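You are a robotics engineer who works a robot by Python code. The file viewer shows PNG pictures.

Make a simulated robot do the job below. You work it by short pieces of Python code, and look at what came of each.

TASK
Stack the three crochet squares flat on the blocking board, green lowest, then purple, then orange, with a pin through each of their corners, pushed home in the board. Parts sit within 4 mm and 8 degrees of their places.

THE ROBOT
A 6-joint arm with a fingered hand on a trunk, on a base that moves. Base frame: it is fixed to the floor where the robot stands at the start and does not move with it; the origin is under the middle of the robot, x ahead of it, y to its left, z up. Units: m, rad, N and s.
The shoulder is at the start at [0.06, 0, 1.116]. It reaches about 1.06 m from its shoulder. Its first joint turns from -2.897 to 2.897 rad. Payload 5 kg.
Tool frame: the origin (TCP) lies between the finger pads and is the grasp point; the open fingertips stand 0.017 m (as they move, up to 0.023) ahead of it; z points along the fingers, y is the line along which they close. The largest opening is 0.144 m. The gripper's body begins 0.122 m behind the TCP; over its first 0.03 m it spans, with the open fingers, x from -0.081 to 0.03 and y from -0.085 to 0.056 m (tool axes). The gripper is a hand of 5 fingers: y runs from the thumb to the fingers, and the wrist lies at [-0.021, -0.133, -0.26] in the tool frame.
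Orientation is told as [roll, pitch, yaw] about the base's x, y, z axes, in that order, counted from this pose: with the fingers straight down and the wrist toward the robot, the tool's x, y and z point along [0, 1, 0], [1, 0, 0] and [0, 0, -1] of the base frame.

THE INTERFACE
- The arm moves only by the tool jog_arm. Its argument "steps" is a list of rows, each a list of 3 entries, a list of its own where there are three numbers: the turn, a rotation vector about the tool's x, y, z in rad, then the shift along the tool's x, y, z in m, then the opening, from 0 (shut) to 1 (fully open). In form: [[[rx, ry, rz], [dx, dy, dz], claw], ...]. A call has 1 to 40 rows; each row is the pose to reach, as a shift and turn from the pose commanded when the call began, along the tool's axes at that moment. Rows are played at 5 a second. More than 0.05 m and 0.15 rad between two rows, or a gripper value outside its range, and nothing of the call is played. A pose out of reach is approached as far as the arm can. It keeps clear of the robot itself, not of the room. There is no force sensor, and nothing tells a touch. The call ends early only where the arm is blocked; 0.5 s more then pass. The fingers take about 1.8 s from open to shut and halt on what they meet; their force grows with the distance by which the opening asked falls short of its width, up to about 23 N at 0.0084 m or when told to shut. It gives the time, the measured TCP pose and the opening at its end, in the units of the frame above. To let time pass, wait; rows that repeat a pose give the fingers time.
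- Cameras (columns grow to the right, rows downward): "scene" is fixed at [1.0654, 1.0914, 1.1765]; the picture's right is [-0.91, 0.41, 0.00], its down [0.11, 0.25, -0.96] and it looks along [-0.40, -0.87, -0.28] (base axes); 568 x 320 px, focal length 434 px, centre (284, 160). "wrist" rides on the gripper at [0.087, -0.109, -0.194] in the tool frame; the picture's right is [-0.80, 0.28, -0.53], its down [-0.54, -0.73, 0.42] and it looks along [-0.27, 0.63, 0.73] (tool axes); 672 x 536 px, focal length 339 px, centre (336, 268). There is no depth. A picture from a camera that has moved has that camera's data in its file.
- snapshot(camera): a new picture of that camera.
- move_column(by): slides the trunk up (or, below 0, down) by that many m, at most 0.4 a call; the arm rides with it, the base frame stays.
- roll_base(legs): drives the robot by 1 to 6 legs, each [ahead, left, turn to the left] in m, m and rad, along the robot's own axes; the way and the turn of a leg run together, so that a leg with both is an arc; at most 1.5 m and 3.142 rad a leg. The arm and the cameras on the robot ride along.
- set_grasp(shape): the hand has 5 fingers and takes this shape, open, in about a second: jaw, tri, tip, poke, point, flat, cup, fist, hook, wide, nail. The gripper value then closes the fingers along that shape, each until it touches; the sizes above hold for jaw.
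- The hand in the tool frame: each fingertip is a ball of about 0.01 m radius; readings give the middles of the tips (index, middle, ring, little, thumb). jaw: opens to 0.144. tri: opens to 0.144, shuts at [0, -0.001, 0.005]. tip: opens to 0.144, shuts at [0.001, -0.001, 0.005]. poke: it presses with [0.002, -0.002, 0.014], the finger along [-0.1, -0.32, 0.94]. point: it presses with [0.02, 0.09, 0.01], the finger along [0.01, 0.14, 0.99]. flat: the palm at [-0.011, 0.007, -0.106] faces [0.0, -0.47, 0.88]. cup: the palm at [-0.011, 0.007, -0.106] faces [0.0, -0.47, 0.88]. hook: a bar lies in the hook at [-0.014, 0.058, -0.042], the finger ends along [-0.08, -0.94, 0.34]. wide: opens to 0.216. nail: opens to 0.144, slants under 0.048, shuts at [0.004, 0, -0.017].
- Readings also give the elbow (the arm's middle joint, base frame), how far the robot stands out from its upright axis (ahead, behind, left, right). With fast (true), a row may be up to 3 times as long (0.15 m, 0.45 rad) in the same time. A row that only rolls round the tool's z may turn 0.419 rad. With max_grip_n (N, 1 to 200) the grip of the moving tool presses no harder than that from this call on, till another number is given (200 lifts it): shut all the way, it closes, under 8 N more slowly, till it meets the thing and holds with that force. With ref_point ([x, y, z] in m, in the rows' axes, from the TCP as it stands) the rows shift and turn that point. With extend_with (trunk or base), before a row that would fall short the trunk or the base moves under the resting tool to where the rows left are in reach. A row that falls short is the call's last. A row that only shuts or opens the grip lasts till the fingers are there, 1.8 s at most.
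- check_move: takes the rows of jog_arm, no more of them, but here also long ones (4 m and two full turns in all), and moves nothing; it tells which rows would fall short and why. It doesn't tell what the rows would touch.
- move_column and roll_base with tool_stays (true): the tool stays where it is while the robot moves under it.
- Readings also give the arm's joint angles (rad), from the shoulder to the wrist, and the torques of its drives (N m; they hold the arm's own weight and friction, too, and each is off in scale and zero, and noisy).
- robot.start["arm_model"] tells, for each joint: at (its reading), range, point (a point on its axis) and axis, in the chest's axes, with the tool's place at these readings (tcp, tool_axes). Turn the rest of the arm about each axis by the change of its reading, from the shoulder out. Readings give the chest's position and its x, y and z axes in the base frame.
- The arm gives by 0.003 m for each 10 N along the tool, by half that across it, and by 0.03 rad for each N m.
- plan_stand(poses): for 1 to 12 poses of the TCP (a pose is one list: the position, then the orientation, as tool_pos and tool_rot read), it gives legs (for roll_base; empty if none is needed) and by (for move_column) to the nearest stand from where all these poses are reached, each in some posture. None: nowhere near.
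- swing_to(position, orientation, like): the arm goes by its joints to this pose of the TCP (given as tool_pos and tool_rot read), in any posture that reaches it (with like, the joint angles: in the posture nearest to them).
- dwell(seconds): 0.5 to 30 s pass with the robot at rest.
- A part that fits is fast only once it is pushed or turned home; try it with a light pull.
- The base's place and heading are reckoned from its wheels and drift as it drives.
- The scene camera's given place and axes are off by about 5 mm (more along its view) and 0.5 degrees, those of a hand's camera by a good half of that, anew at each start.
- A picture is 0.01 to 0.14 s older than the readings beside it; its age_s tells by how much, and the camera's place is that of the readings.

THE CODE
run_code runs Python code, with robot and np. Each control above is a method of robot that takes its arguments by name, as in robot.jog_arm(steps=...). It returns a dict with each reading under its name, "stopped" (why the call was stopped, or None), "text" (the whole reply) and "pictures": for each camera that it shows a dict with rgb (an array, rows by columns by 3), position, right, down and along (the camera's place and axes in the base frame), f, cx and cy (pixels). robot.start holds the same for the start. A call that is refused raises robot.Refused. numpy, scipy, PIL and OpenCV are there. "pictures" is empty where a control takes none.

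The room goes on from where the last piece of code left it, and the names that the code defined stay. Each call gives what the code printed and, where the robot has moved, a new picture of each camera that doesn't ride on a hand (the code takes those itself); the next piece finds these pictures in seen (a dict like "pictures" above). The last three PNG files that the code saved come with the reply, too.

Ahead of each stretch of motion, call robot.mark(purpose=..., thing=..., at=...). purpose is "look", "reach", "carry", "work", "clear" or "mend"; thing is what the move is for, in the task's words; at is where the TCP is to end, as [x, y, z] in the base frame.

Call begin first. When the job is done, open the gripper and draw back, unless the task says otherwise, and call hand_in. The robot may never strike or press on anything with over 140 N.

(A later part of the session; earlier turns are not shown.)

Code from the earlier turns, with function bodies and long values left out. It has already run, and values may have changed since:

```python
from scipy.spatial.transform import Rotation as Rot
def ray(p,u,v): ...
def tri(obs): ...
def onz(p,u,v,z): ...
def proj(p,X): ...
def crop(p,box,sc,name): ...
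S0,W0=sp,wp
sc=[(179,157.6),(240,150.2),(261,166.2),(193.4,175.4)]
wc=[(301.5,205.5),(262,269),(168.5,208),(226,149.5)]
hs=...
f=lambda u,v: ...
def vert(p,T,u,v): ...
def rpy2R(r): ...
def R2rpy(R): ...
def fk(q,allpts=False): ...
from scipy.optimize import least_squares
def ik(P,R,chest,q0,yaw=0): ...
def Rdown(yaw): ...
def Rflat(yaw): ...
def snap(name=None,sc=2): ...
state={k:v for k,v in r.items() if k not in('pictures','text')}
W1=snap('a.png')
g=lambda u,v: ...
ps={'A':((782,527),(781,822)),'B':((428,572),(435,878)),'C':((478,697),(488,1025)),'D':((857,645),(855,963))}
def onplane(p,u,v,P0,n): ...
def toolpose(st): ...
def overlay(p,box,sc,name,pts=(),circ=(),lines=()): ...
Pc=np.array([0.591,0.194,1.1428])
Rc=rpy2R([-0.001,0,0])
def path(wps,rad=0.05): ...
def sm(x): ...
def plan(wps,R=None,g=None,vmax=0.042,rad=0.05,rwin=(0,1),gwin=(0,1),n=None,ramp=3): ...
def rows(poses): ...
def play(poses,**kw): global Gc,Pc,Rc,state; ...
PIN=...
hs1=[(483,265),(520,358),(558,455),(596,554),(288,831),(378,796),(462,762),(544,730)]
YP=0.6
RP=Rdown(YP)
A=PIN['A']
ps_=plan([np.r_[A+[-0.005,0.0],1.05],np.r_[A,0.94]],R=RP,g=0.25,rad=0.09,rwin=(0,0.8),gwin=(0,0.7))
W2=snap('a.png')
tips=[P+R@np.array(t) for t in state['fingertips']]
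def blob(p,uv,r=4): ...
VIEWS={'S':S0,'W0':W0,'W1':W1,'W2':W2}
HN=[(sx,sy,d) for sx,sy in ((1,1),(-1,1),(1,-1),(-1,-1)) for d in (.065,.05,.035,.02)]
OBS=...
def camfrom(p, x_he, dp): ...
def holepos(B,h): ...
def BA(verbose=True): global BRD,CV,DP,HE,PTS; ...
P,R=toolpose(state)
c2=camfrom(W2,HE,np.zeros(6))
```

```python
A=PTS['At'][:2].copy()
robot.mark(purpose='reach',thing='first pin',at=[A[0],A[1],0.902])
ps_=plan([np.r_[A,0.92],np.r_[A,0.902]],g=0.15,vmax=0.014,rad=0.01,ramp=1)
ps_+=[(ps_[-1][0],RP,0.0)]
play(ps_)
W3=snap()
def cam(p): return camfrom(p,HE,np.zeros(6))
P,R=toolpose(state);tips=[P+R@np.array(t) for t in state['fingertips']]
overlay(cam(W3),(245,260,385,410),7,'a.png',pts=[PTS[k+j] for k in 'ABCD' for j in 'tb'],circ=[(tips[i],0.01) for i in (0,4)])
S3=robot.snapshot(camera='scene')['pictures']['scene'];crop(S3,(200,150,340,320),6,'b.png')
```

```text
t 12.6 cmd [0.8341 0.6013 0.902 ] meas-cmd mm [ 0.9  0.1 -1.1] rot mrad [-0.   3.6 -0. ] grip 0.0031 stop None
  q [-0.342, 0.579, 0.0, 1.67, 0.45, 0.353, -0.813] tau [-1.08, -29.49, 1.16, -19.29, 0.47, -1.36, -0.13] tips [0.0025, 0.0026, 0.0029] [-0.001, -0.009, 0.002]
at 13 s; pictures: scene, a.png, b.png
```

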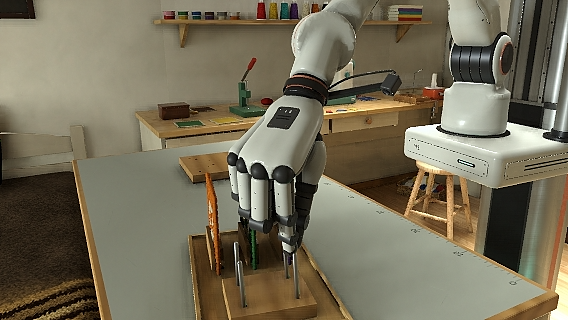

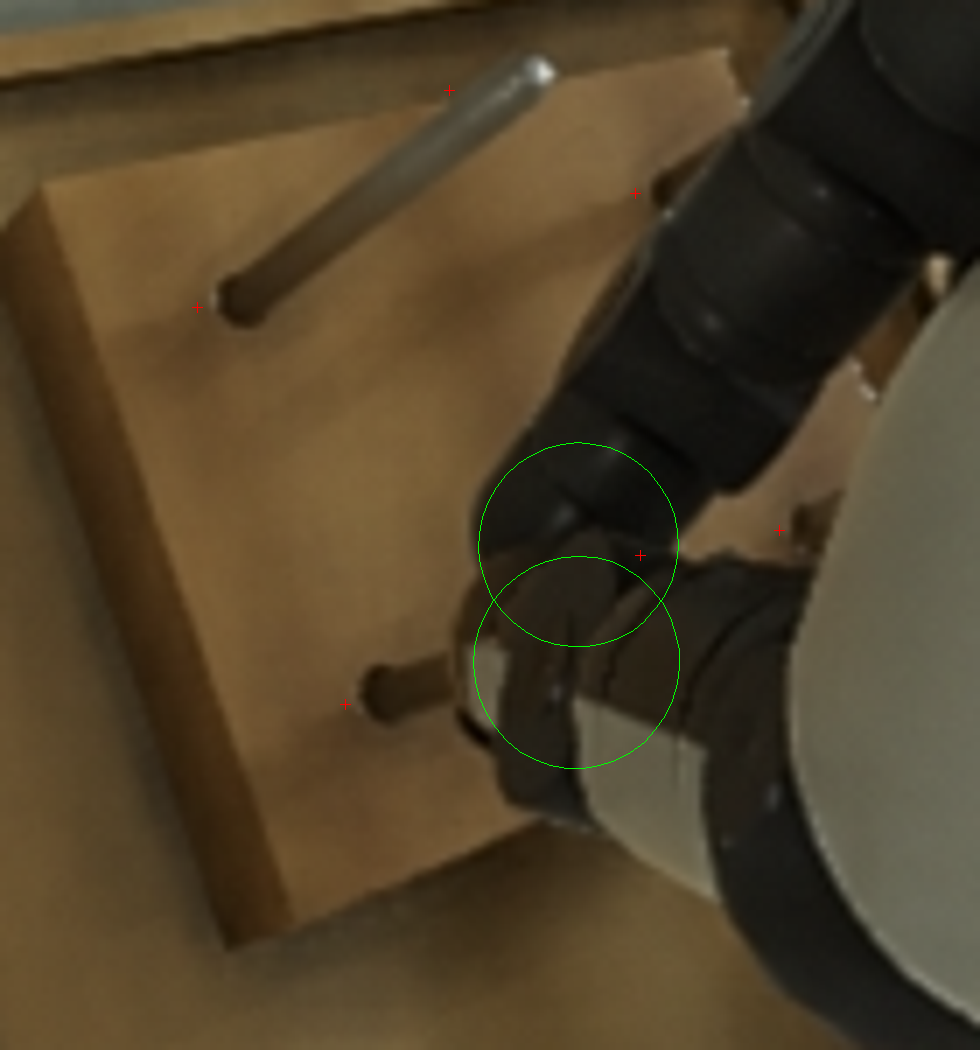

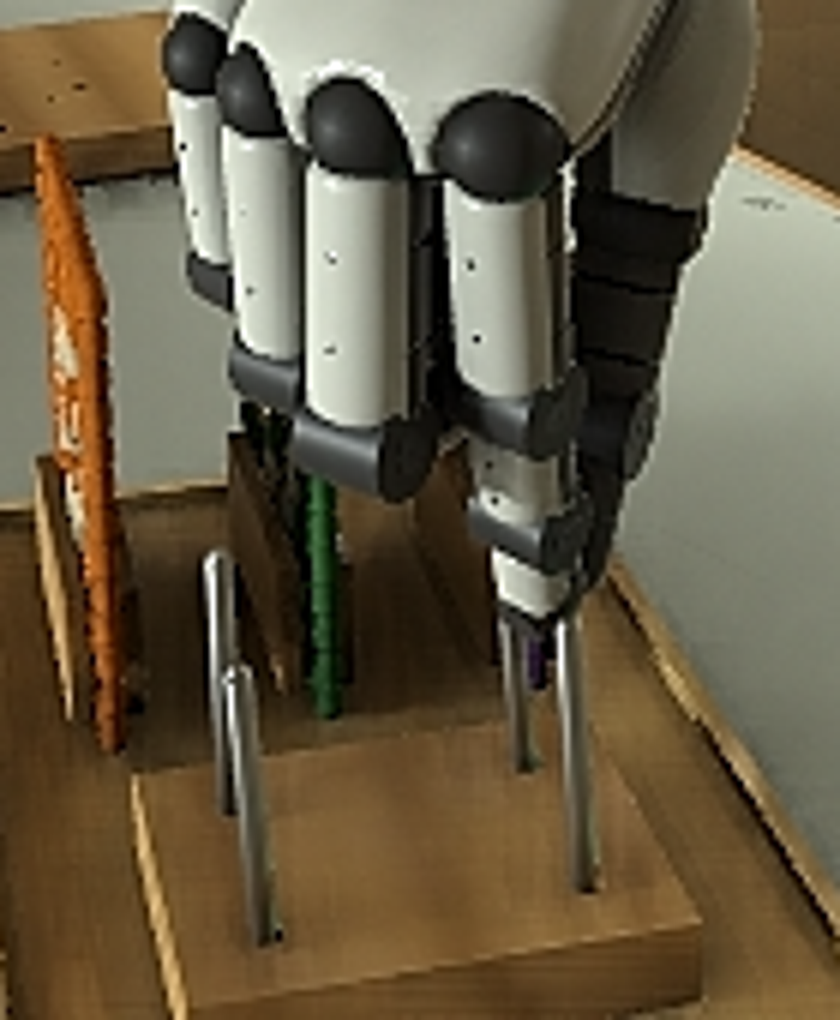

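```python
print(state)
crop(W3,(280,320,360,390),14,'a.png')
Sc=dict(CV['S']);Sc['rgb']=S3['rgb']
overlay(Sc,(265,220,315,305),13,'b.png',circ=[(tips[i],0.01) for i in (0,4)],pts=[P])
c3=cam(W3)
b=onz(c3,245+385/7,260+693/7,0.8439);print('base',b,R.T@(b-P), onz(Sc,200+523/6,150+765/6,0.8439))
print('D base',onz(c3,245+240/7,260+300/7,0.8439)-PTS['Db'],'D top',onz(c3,245+530/7,260+78/7,0.908)-PTS['Dt'])
def plane(p,a,b):
    o,d1=ray(p,*a);_,d2=ray(p,*b);n=np.cross(d1,d2);return o,n/np.linalg.norm(n)
o1,n1=plane(c3,(245+385/7,260+693/7),(245+455/7,260+678/7));o2,n2=plane(Sc,(200+523/6,150+765/6),(200+512/6,150+620/6))
for z in (0.844,0.897,0.908):
    X=np.linalg.solve(np.array([n1,n2,[0,0,1]]),[n1@o1,n2@o2,z]);print(X,R.T@(X-P))
```

```text
{'stopped': None, 'clock': 12.6, 'tool_pos': [0.835, 0.6014, 0.9009], 'tool_rot': [0.002, 0.003, 0.6], 'grip_width': 0.0031, 'shape': 'tip', 'fingertips': [[0.0025, 0.0026, 0.0029], [-0.0119, -0.0061, -0.0756], [-0.0361, -0.0104, -0.0858], [-0.0508, -0.0099, -0.0953], [-0.001, -0.009, 0.002]], 'joint angles': [-0.342, 0.579, 0.0, 1.67, 0.45, 0.353, -0.813], 'joint torques': [-1.08, -29.49, 1.16, -19.29, 0.47, -1.36, -0.13], 'elbow': [0.4124, 0.3924, 1.3903], "joints allow a turn about the tool's z of": [0.0, -1.571], 'trunk travel left (down, up)': [-0.525, 0.065], 'robot x, y, heading': [0.1418, 0.3146, 0.002], 'stands out': [0.773, 0.319, 0.343, 0.319], 'chest position': [0.1402, 0.3156, 1.1152], 'chest axes': [[1.0, 0.0023, -0.0013], [-0.0023, 1.0, -0.0011], [0.0013, 0.0011, 1.0]]}
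base [0.8395 0.5999 0.8439] [-0.0039  0.003   0.057 ] [0.8403 0.5994 0.8439]
D base [ 0.0057 -0.0014  0.    ] D top [ 0.0102 -0.002  -0.0002]
[0.8404 0.5996 0.844 ] [-0.0047  0.0036  0.0569]
[0.8411 0.5925 0.897 ] [-0.0108  0.0001  0.0039]
[0.8413 0.591  0.908 ] [-0.0121 -0.0007 -0.0071]
at 13 s; pictures: a.png, b.png
```

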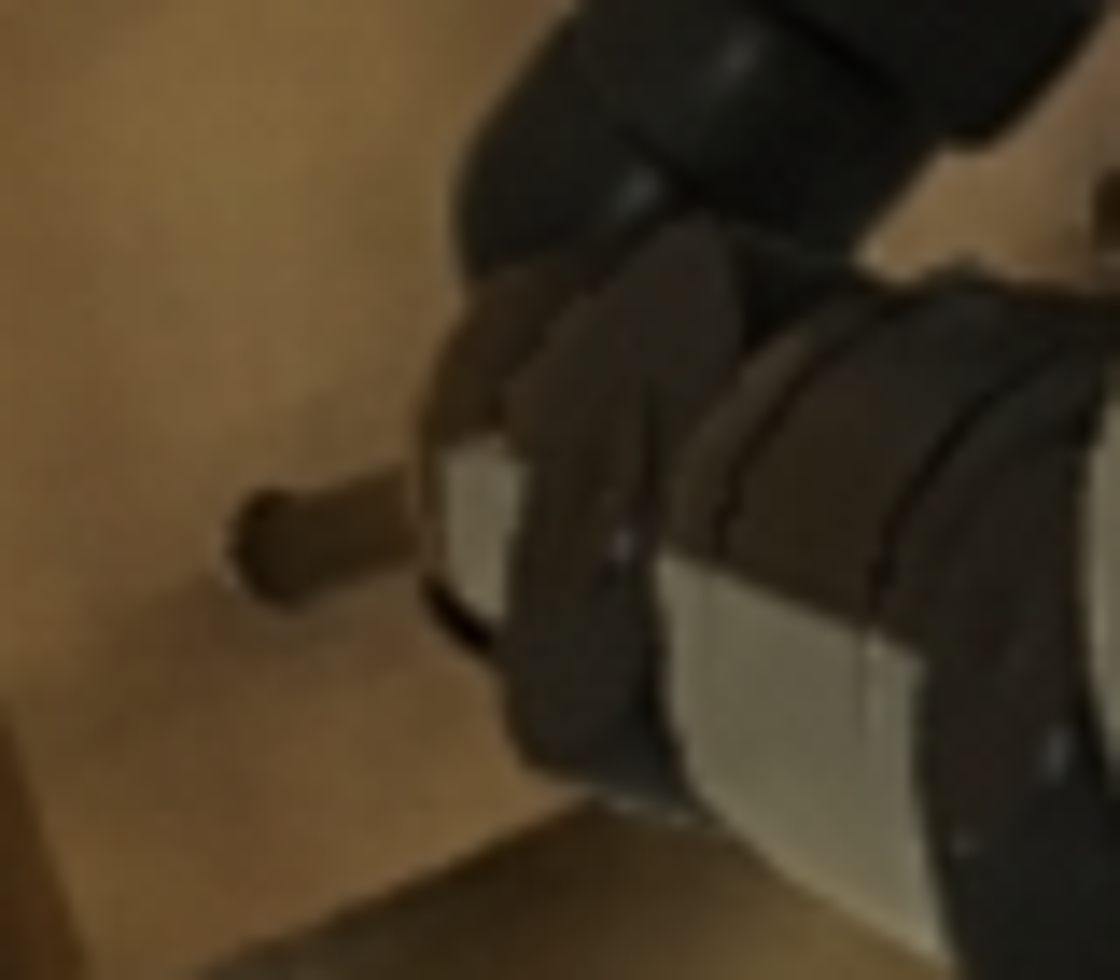

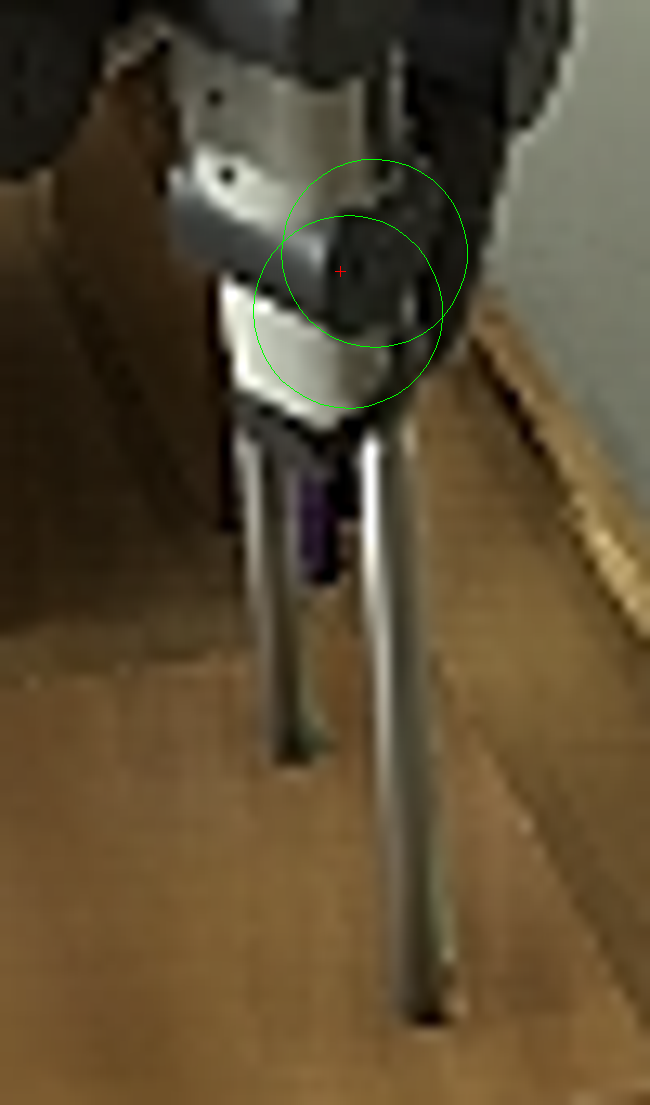

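```python
robot.mark(purpose='mend',thing='first pin',at=Pc.tolist())
play([(Pc,Rc,0.22)])
W4=snap()
S4=robot.snapshot(camera='scene')['pictures']['scene']
def tipsof(st):
    P,R=toolpose(st);return [P+R@np.array(t) for t in st['fingertips']]
def scam(p):
    q=dict(CV['S']);q['rgb']=p['rgb'];return q
tips=tipsof(state)
overlay(cam(W4),(260,260,380,400),8,'a.png',circ=[(tips[i],0.01) for i in (0,4)])
overlay(scam(S4),(225,205,325,315),10,'b.png',circ=[(tips[i],0.01) for i in (0,4)])
```

```text
t 14.2 cmd [0.8341 0.6013 0.902 ] meas-cmd mm [ 1.   0.  -1.1] rot mrad [-0.6  4.4  3. ] grip 0.0329 stop None
  q [-0.342, 0.579, 0.0, 1.67, 0.449, 0.353, -0.812] tau [-1.73, -29.74, 1.03, -18.48, 0.51, -1.34, -0.08] tips [0.0009, 0.0258, 0.0049] [0.0, -0.0275, 0.0036]
at 14 s; pictures: scene, a.png, b.png
```

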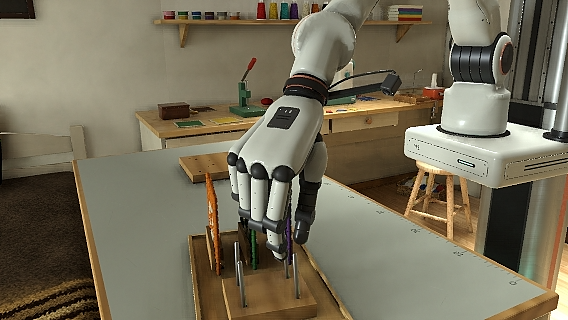

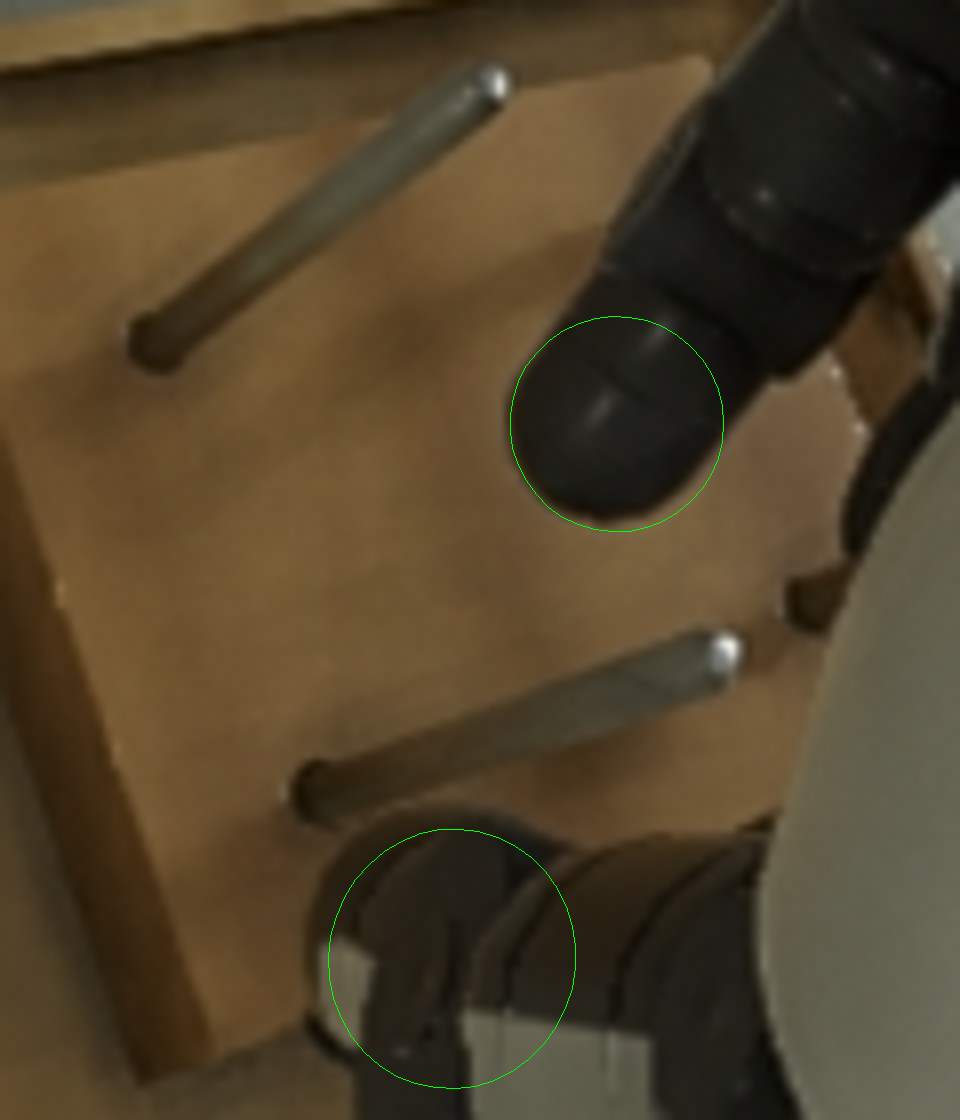

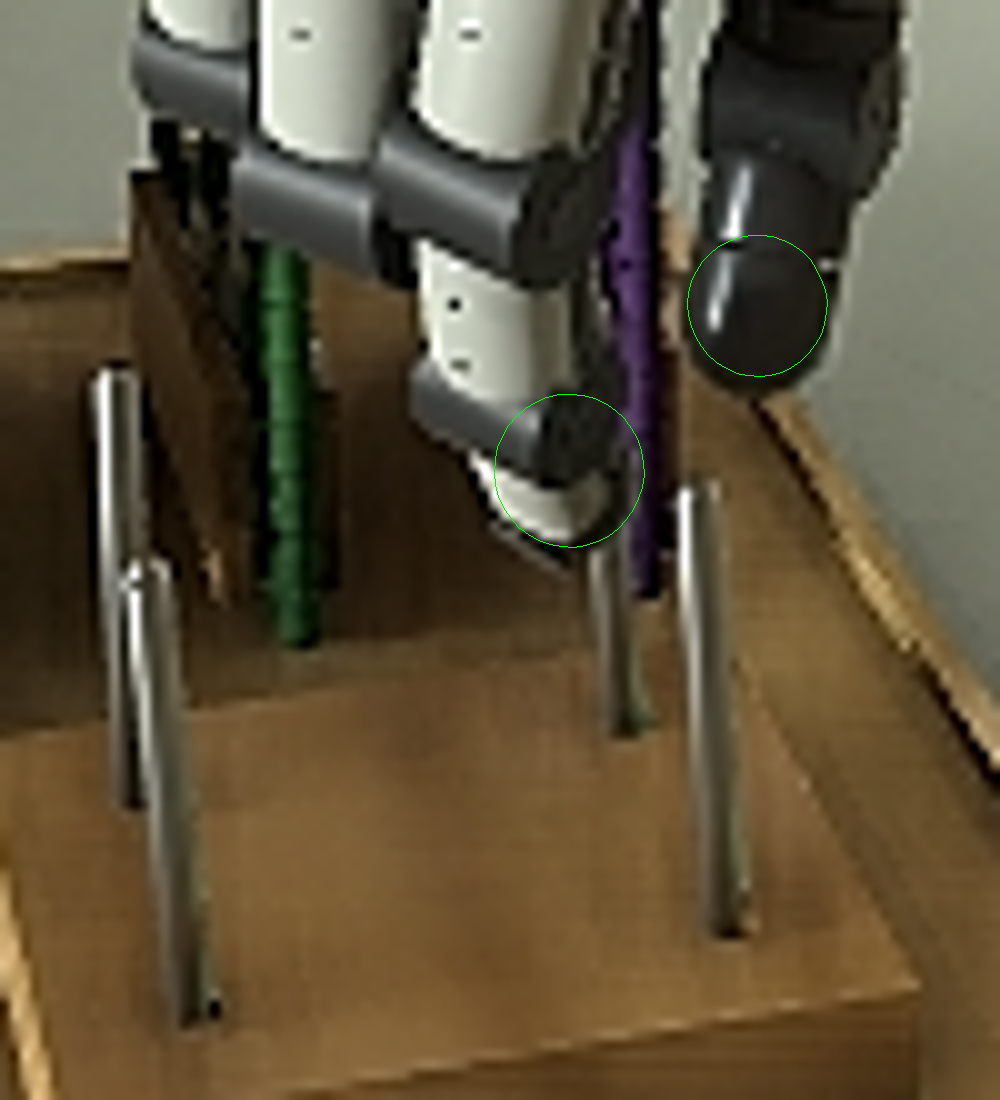

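```python
FIX=[('W1',tipsof(W1['state'])[0],330+227/9,220+345/9,.8),('W2',tipsof(W2['state'])[0],245+737/8,275+285/8,.8),('W4',tips[0],260+606/8,260+421/8,.8),('W4',tips[4],260+443/8,260+950/8,1.2),('S',tips[4],225+75.9,205+31.5,.6)]
VIEWS['W4']=W4
OBS+=[('W4','Ab2',260+324/8,260+792/8,.5),('S','Ab2',225+62.6,205+72.6,.5),('W4','Db2',260+157/8,260+342/8,.5),('S','Db2',225+72.6,205+92.4,.5),('W4','Dt2',260+485/8,260+90/8,.5),('S','Dt2',225+69.8,205+49.2,.5),('W4','Bb2',260+812/8,260+602/8,.6),('S','Bb2',225+13.4,205+79.7,.7)]
def BA(verbose=True):
    global HE,BRD,PTS,CV,DP
    vn=list(VIEWS);names=sorted({o[1] for o in OBS if isinstance(o[1],str)})
    X0=[tri([(VIEWS[o[0]],o[2],o[3]) for o in OBS if o[1]==n])[0] for n in names]
    x0=np.r_[np.zeros(6),[0.762,-0.006,0.847,-0.012],np.zeros(6*len(vn)),np.ravel(X0)]
    def unpack(x):
        he=x[:6];B=x[6:10];dp=x[10:10+6*len(vn)].reshape(-1,6);X=x[10+6*len(vn):].reshape(-1,3)
        cv={v:camfrom(VIEWS[v],he if v!='S' else np.zeros(6),dp[i]) for i,v in enumerate(vn)}
        return he,B,dp,dict(zip(names,X)),cv
    def res(x):
        he,B,dp,X,cv=unpack(x);r=[]
        for v,n,u,w,s in OBS: r+=list((proj(cv[v],X[n] if isinstance(n,str) else holepos(B,n))-[u,w])/s)
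        for v,Y,u,w,s in FIX: r+=list((proj(cv[v] if v=='S' else camfrom(VIEWS[v],he,np.zeros(6)),Y)-[u,w])/s)
        r+=list(he[:3]/0.003)+list(he[3:]/0.005)
        for i,v in enumerate(vn):
            sg=[.006]*3+[.009]*3 if v=='S' else ([.004,.004,.0006,.001,.001,.005] if v=='W0' else [.0006]*3+[.0015]*3)
            r+=list(dp[i]/sg)
        for k in 'ABCD': r+=list((X[k+'t']-X[k+'b'])[:2]/0.0007)+[(X[k+'b'][2]-X['Ab'][2])/0.0002,(X[k+'t'][2]-X['At'][2])/0.0002]
        for n in ('Ab2','Db2','Bb2'): r.append((X[n][2]-X['Ab'][2])/0.0002)
        r.append((X['Dt2'][2]-X['At'][2])/0.0003)
        for i in range(4): r.append((X['bc%d'%i][2]-B[2])/0.0003)
        return np.array(r)
    s=least_squares(res,x0,x_scale=1e-3,loss='soft_l1',f_scale=2)
    HE,BRD,DP,PTS,CV=unpack(s.x)
    if verbose:
        sd=np.sqrt(np.diag(np.linalg.inv(s.jac.T@s.jac)))
        print('rms',np.sqrt(np.mean(s.fun**2)),'HE',HE,'+-',sd[:6],'\nBRD',BRD,sd[6:10])
        for v,d in zip(vn,DP): print(v,d)
        for n,X in PTS.items(): print(n,X)
BA()
P,R=toolpose(state)
At=onz(cam(W4),260+708/8,260+660/8,PTS['At'][2]);Ab=onz(cam(W4),260+324/8,260+792/8,PTS['Ab'][2])
print(At,Ab,R.T@(At-P),R.T@(Ab-P))
P3,R3=toolpose(W3['state']);print('orig pin in tool at first grasp',R3.T@(PTS['At']-P3))
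overlay(scam(S4),(225,205,325,315),10,'b.png',circ=[(tips[i],0.01) for i in (0,4)],lines=[[Ab,At]])
```

```text
rms 0.31992229897275876 HE [ 0.     -0.0005 -0.0004 -0.0017  0.0023  0.0027] +- [0.0007 0.0008 0.0013 0.0027 0.0022 0.0019] 
BRD [ 0.7646 -0.011   0.8438 -0.0131] [0.0015 0.001  0.0015 0.0033]
S [ 0.0009  0.0027  0.0002 -0.0002 -0.0047  0.0028]
W0 [-0.0015 -0.0038  0.0001 -0.0002 -0.      0.0013]
W1 [ 0.0002  0.     -0.      0.0004 -0.0005 -0.0007]
W2 [-0.0001 -0.0001  0.     -0.0001  0.0003 -0.0001]
W4 [ 0.      0.      0.      0.      0.0001 -0.    ]
Ab [0.8339 0.6007 0.8449]
Ab2 [0.8395 0.5992 0.8449]
At [0.8338 0.6008 0.909 ]
Bb [0.9036 0.5898 0.8448]
Bb2 [0.9091 0.5876 0.8449]
Bt [0.9034 0.5899 0.909 ]
Cb [0.9113 0.6394 0.8448]
Ct [0.9112 0.6392 0.909 ]
Db [0.8417 0.6503 0.8449]
Db2 [0.8478 0.6488 0.8449]
Dt [0.8416 0.65   0.909 ]
Dt2 [0.8516 0.648  0.9089]
bc0 [ 0.8538 -0.1011  0.8437]
bc1 [ 0.6744 -0.0988  0.8438]
bc2 [0.6762 0.079  0.8438]
bc3 [0.8553 0.0771 0.8438]
oh1 [0.8958 0.4135 0.9377]
ph0 [0.8025 0.5297 0.9381]
[0.8414 0.5946 0.909 ] [0.8396 0.5992 0.8449] [-0.0091  0.0014 -0.0081] [-0.0044  0.0027  0.056 ]
orig pin in tool at first grasp [ 0.0001 -0.0013 -0.0081]
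at 14 s; pictures: b.png
```

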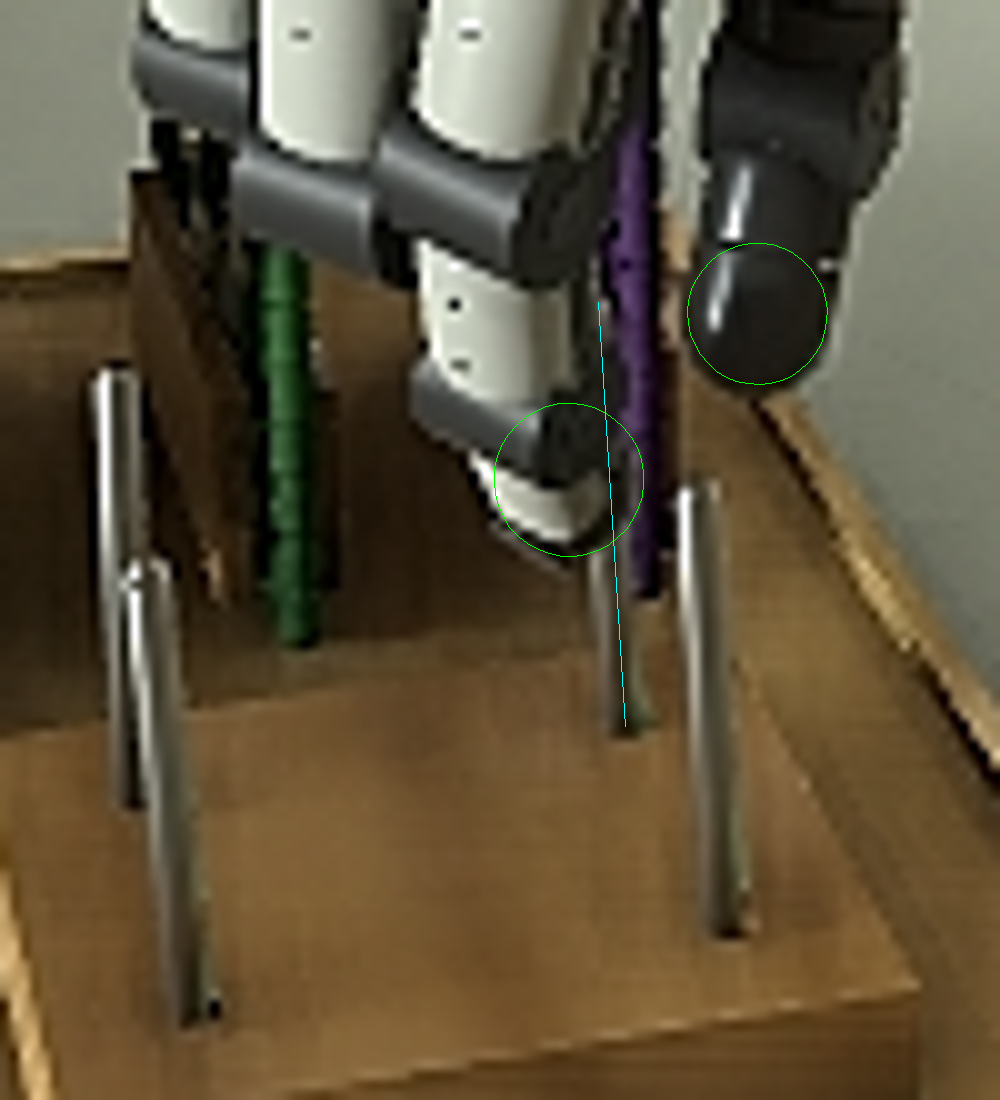

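```python
T=Pc+RP@np.array([-0.009,0.0016,0.0])
robot.mark(purpose='mend',thing='first pin',at=T.tolist())
ps_=plan([T],g=0.15,n=2,ramp=0)
ps_+=[(T,RP,0.0)]
play(ps_,max_grip_n=5)
W5=snap()
S5=robot.snapshot(camera='scene')['pictures']['scene']
tips=tipsof(state)
overlay(cam(W5),(260,260,380,400),8,'a.png',circ=[(tips[i],0.01) for i in (0,4)],lines=[[Ab,At]])
overlay(scam(S5),(225,205,325,315),10,'b.png',circ=[(tips[i],0.01) for i in (0,4)],lines=[[Ab,At]])
```

```text
t 16.4 cmd [0.8405 0.5948 0.902 ] meas-cmd mm [ 1.3  0.9 -0.9] rot mrad [-1.4  3.9 -1. ] grip 0.0034 stop None
  q [-0.328, 0.59, 0.0, 1.653, 0.457, 0.365, -0.836] tau [-1.69, -29.84, 0.82, -18.19, 0.66, -1.4, -0.18] tips [0.0027, 0.0101, 0.006] [-0.0005, -0.0126, 0.0037]
at 16 s; pictures: scene, a.png, b.png
```

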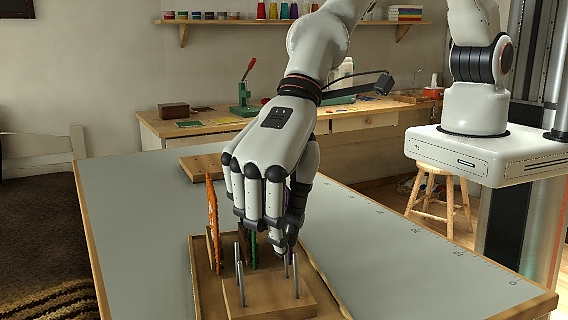

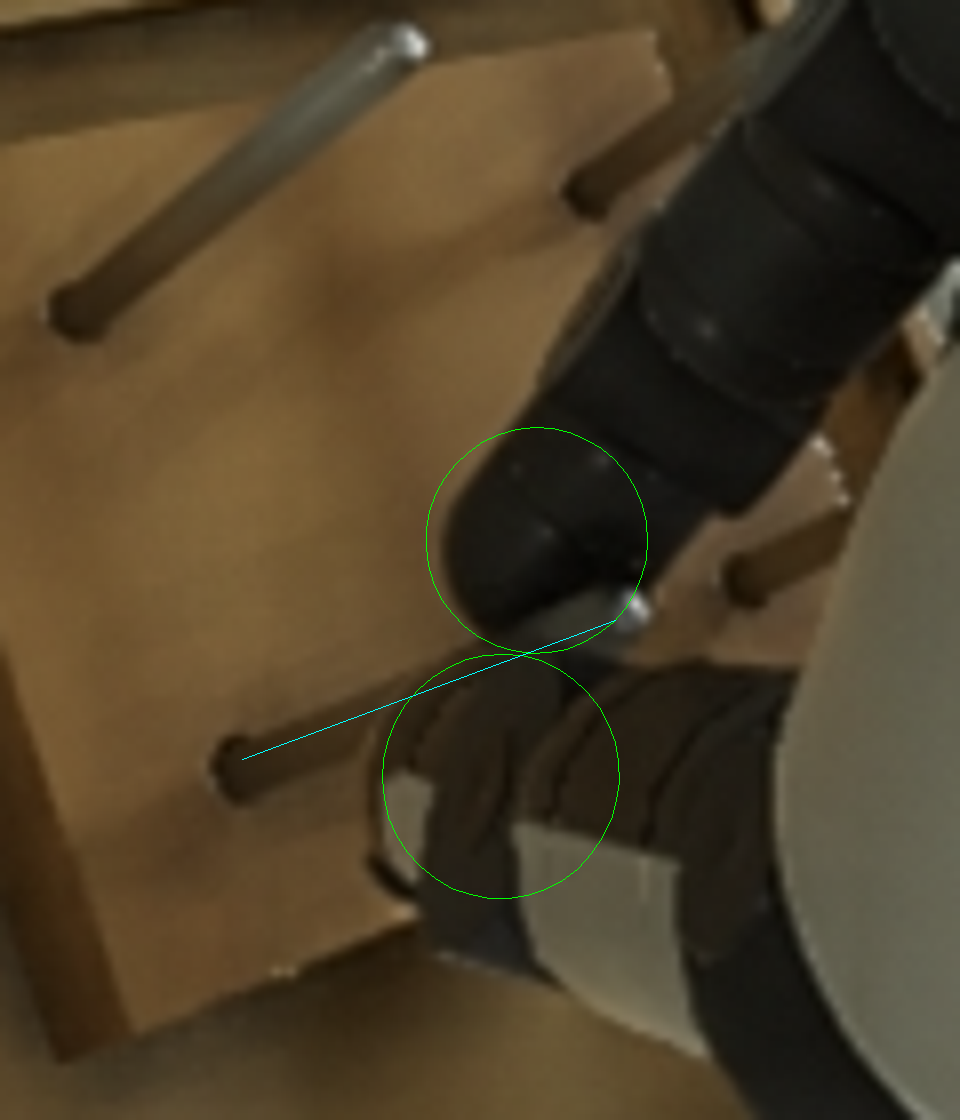

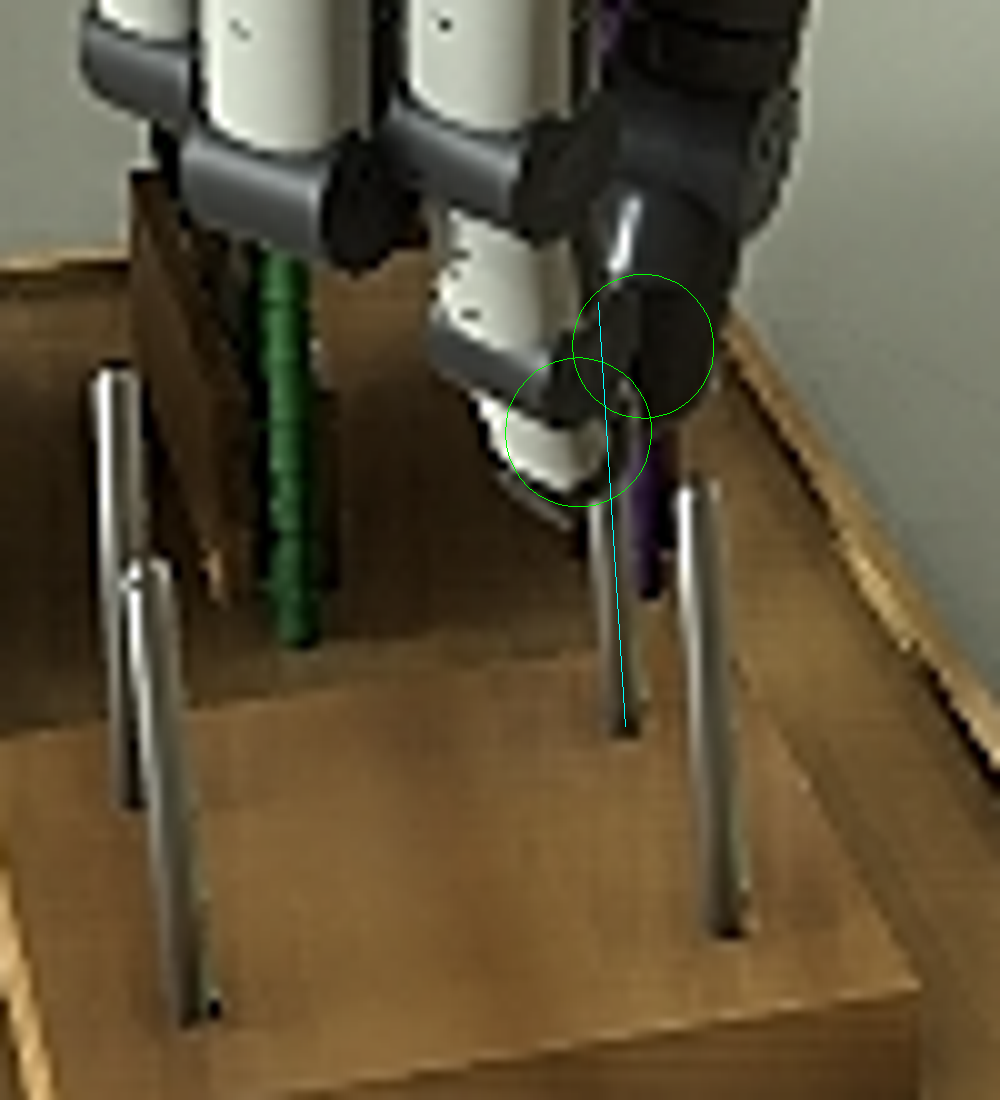

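```python
d=np.r_[(Ab-At)[:2]*0.85,0]
T0=Pc.copy()
robot.mark(purpose='carry',thing='first pin',at=(T0+d+[0,0,0.05]).tolist())
ps_=[(T0+d*a+[0,0,z],RP,0.0) for a,z in [(.6,.001),(1,.004),(1,.010),(1,.018),(1,.028),(1,.041),(1,.05)]]
play(ps_)
W6=snap()
S6=robot.snapshot(camera='scene')['pictures']['scene']
tips=tipsof(state)
crop(W6,(250,280,370,400),9,'a.png')
crop(S6,(235,185,335,315),9,'b.png')
```

```text
t 18.3 cmd [0.839  0.5986 0.952 ] meas-cmd mm [ 0.5  1.5 -1.4] rot mrad [-1.4  3.9 -1. ] grip 0.0 stop None
  q [-0.337, 0.518, 0.0, 1.63, 0.304, 0.459, -0.716] tau [-1.08, -29.04, 0.45, -19.51, 0.54, -1.45, -0.14] tips [0.0021, 0.0098, 0.0073] [0.0001, -0.0125, 0.0051]
at 18 s; pictures: scene, a.png, b.png
```

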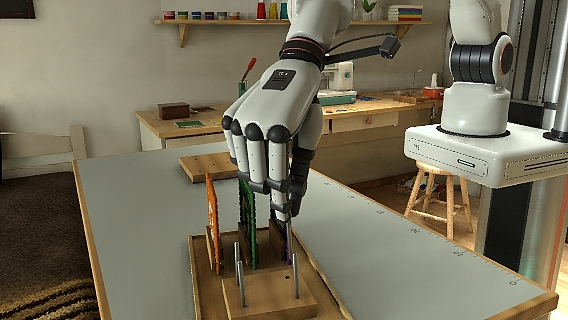

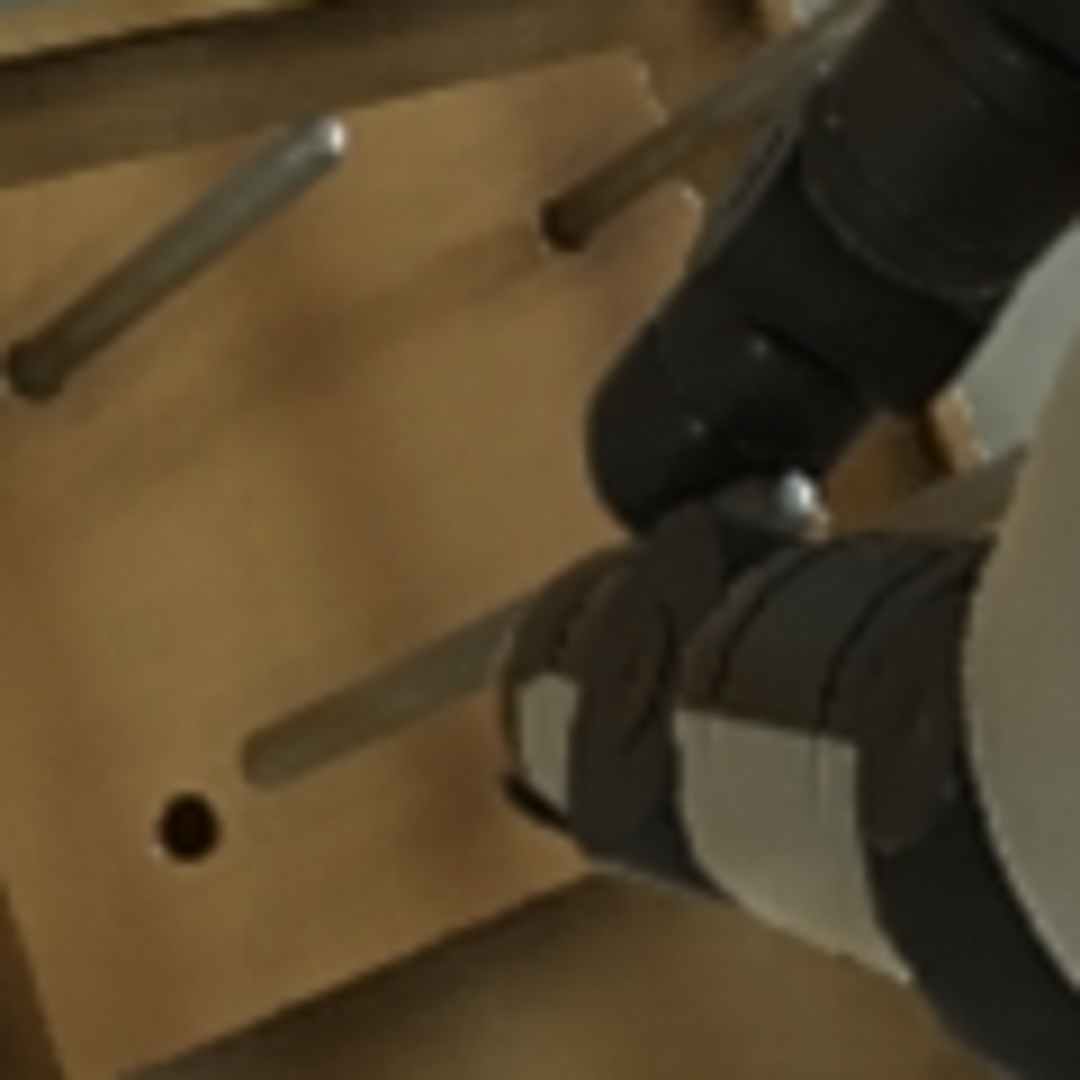

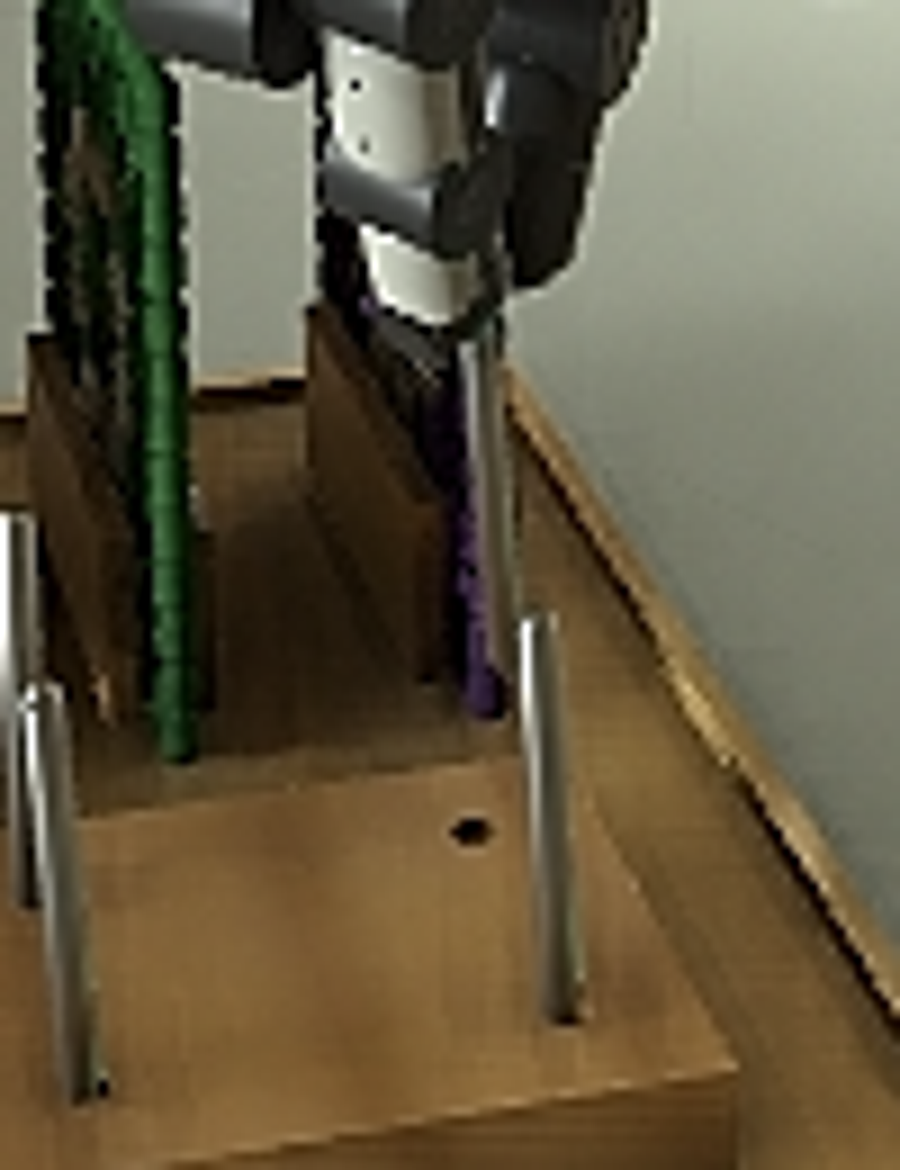

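```python
P,R=toolpose(state);c6=cam(W6);s6=scam(S6)
wl=(250+272/9,280+760/9);wt=(250+787/9,280+505/9)
o1,n1=plane(c6,wl,wt);o2,n2=plane(s6,(235+483/9,185+350/9),(235+505/9,185+640/9))
dirn=np.cross(n1,n2);dirn/=np.linalg.norm(dirn);dirn*=-np.sign(dirn[2])
def ends(c,uv,o2,n2):
    return onplane(c,*uv,o2,n2)
lo_=ends(c6,wl,o2,n2);tp_=ends(c6,wt,o2,n2)
print('dir tool',R.T@dirn,'low',lo_,R.T@(lo_-P),'top',tp_,R.T@(tp_-P),np.linalg.norm(lo_-tp_))
print('hole',onz(c6,250+188/9,280+826/9,0.8449),onz(s6,235+472/9,185+830/9,0.8449))
overlay(s6,(270,205,310,285),14,'b.png',lines=[[lo_,tp_]],pts=[lo_,tp_])
crop(W6,(265,345,315,385),20,'a.png')
```

```text
dir tool [ 0.0487 -0.0448  0.9978] low [0.835  0.6015 0.8779] [ 0.0036 -0.0027  0.0727] top [0.8406 0.6004 0.9594] [-0.0003  0.001  -0.0088] 0.08173010640285801
hole [0.8399 0.5992 0.8449] [0.8393 0.5984 0.8449]
at 18 s; pictures: b.png, a.png
```

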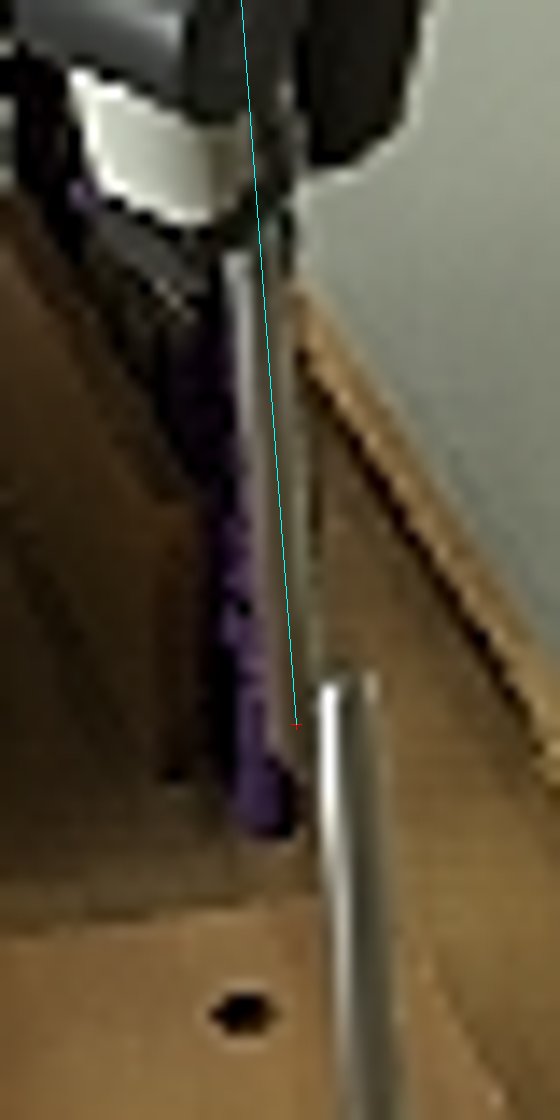

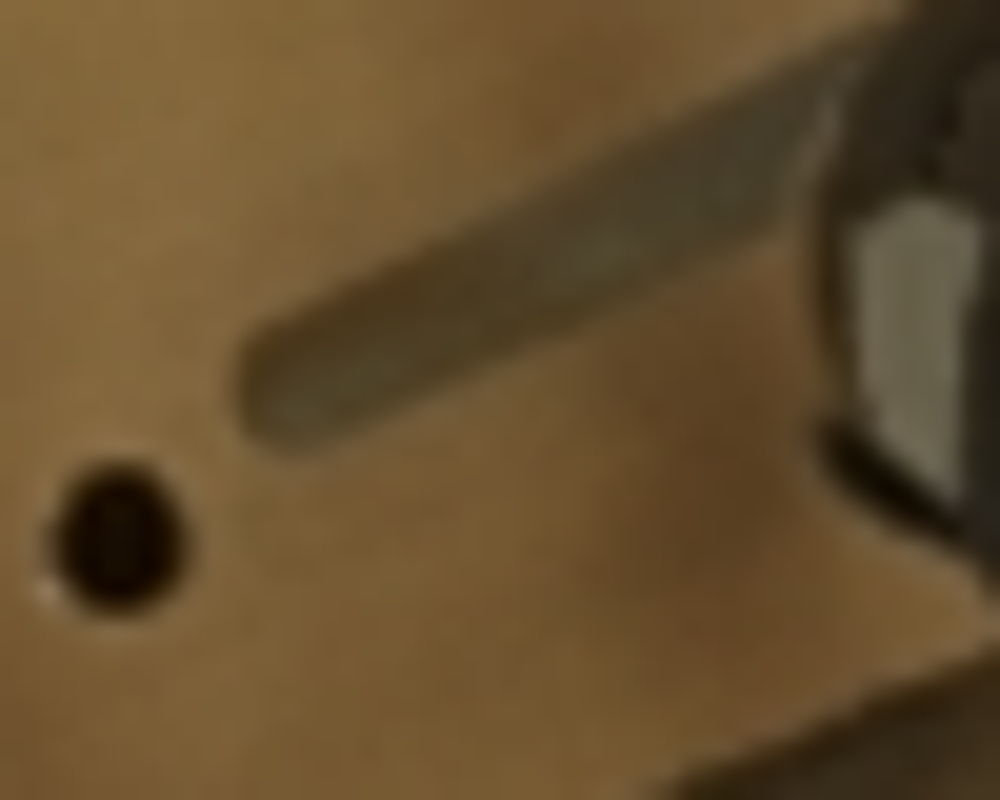

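```python
def upright(Rb,dt):
    v=Rb@dt;ax=np.cross(v,[0,0,-1.]);return Rot.from_rotvec(ax/np.linalg.norm(ax)*np.arcsin(np.linalg.norm(ax))).as_matrix()@Rb
pdir=R.T@dirn;plow=R.T@(lo_-P)
RI=upright(Rdown(0.5),pdir)
Hh=holepos(BRD,(1,-1,.05));T=Hh+[0,0,0.012]-RI@plow
print(Hh,T)
ps_=plan([[0.83,0.60,1.07],[T[0],T[1]+0.03,1.07],T+[0,0,0.03],T],R=RI,rad=[0.06,0.12,0.02],rwin=(0.15,0.8))
print(len(ps_),robot.check_move(steps=rows(ps_))['text'])
robot.mark(purpose='carry',thing='first pin',at=T.tolist())
play(ps_)
W7=snap('c.png');S7=robot.snapshot(camera='scene')['pictures']['scene']
P,R=toolpose(state)
overlay(cam(W7),(245,320,345,400),12,'a.png',pts=[holepos(BRD,h) for h in HN]+[P+R@plow])
overlay(scam(S7),(170,115,230,180),16,'b.png',pts=[holepos(BRD,h) for h in HN]+[P+R@plow])
```

```text
[ 0.814  -0.0617  0.8438] [ 0.8135 -0.0621  0.9286]
24 every row is in reach
fingertips at the last pose, as now bent (base frame): [[0.823, -0.055, 0.922], [0.812, -0.072, 1.01], [0.82, -0.094, 1.021], [0.826, -0.11, 1.028], [0.805, -0.068, 0.923]]
t 24.2 cmd [ 0.8135 -0.0621  0.9286] meas-cmd mm [ 1.9  0.1 -0.3] rot mrad [3.4 1.6 1.1] grip 0.0 stop None
  q [0.747, 0.812, 0.0, 1.218, 0.48, 1.152, -1.991] tau [-1.7, -34.48, 0.88, -18.45, 2.0, 0.71, -0.1] tips [0.0021, 0.0098, 0.0073] [0.0011, -0.0127, 0.0037]
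at 24 s; pictures: scene, c.png, a.png, b.png
```

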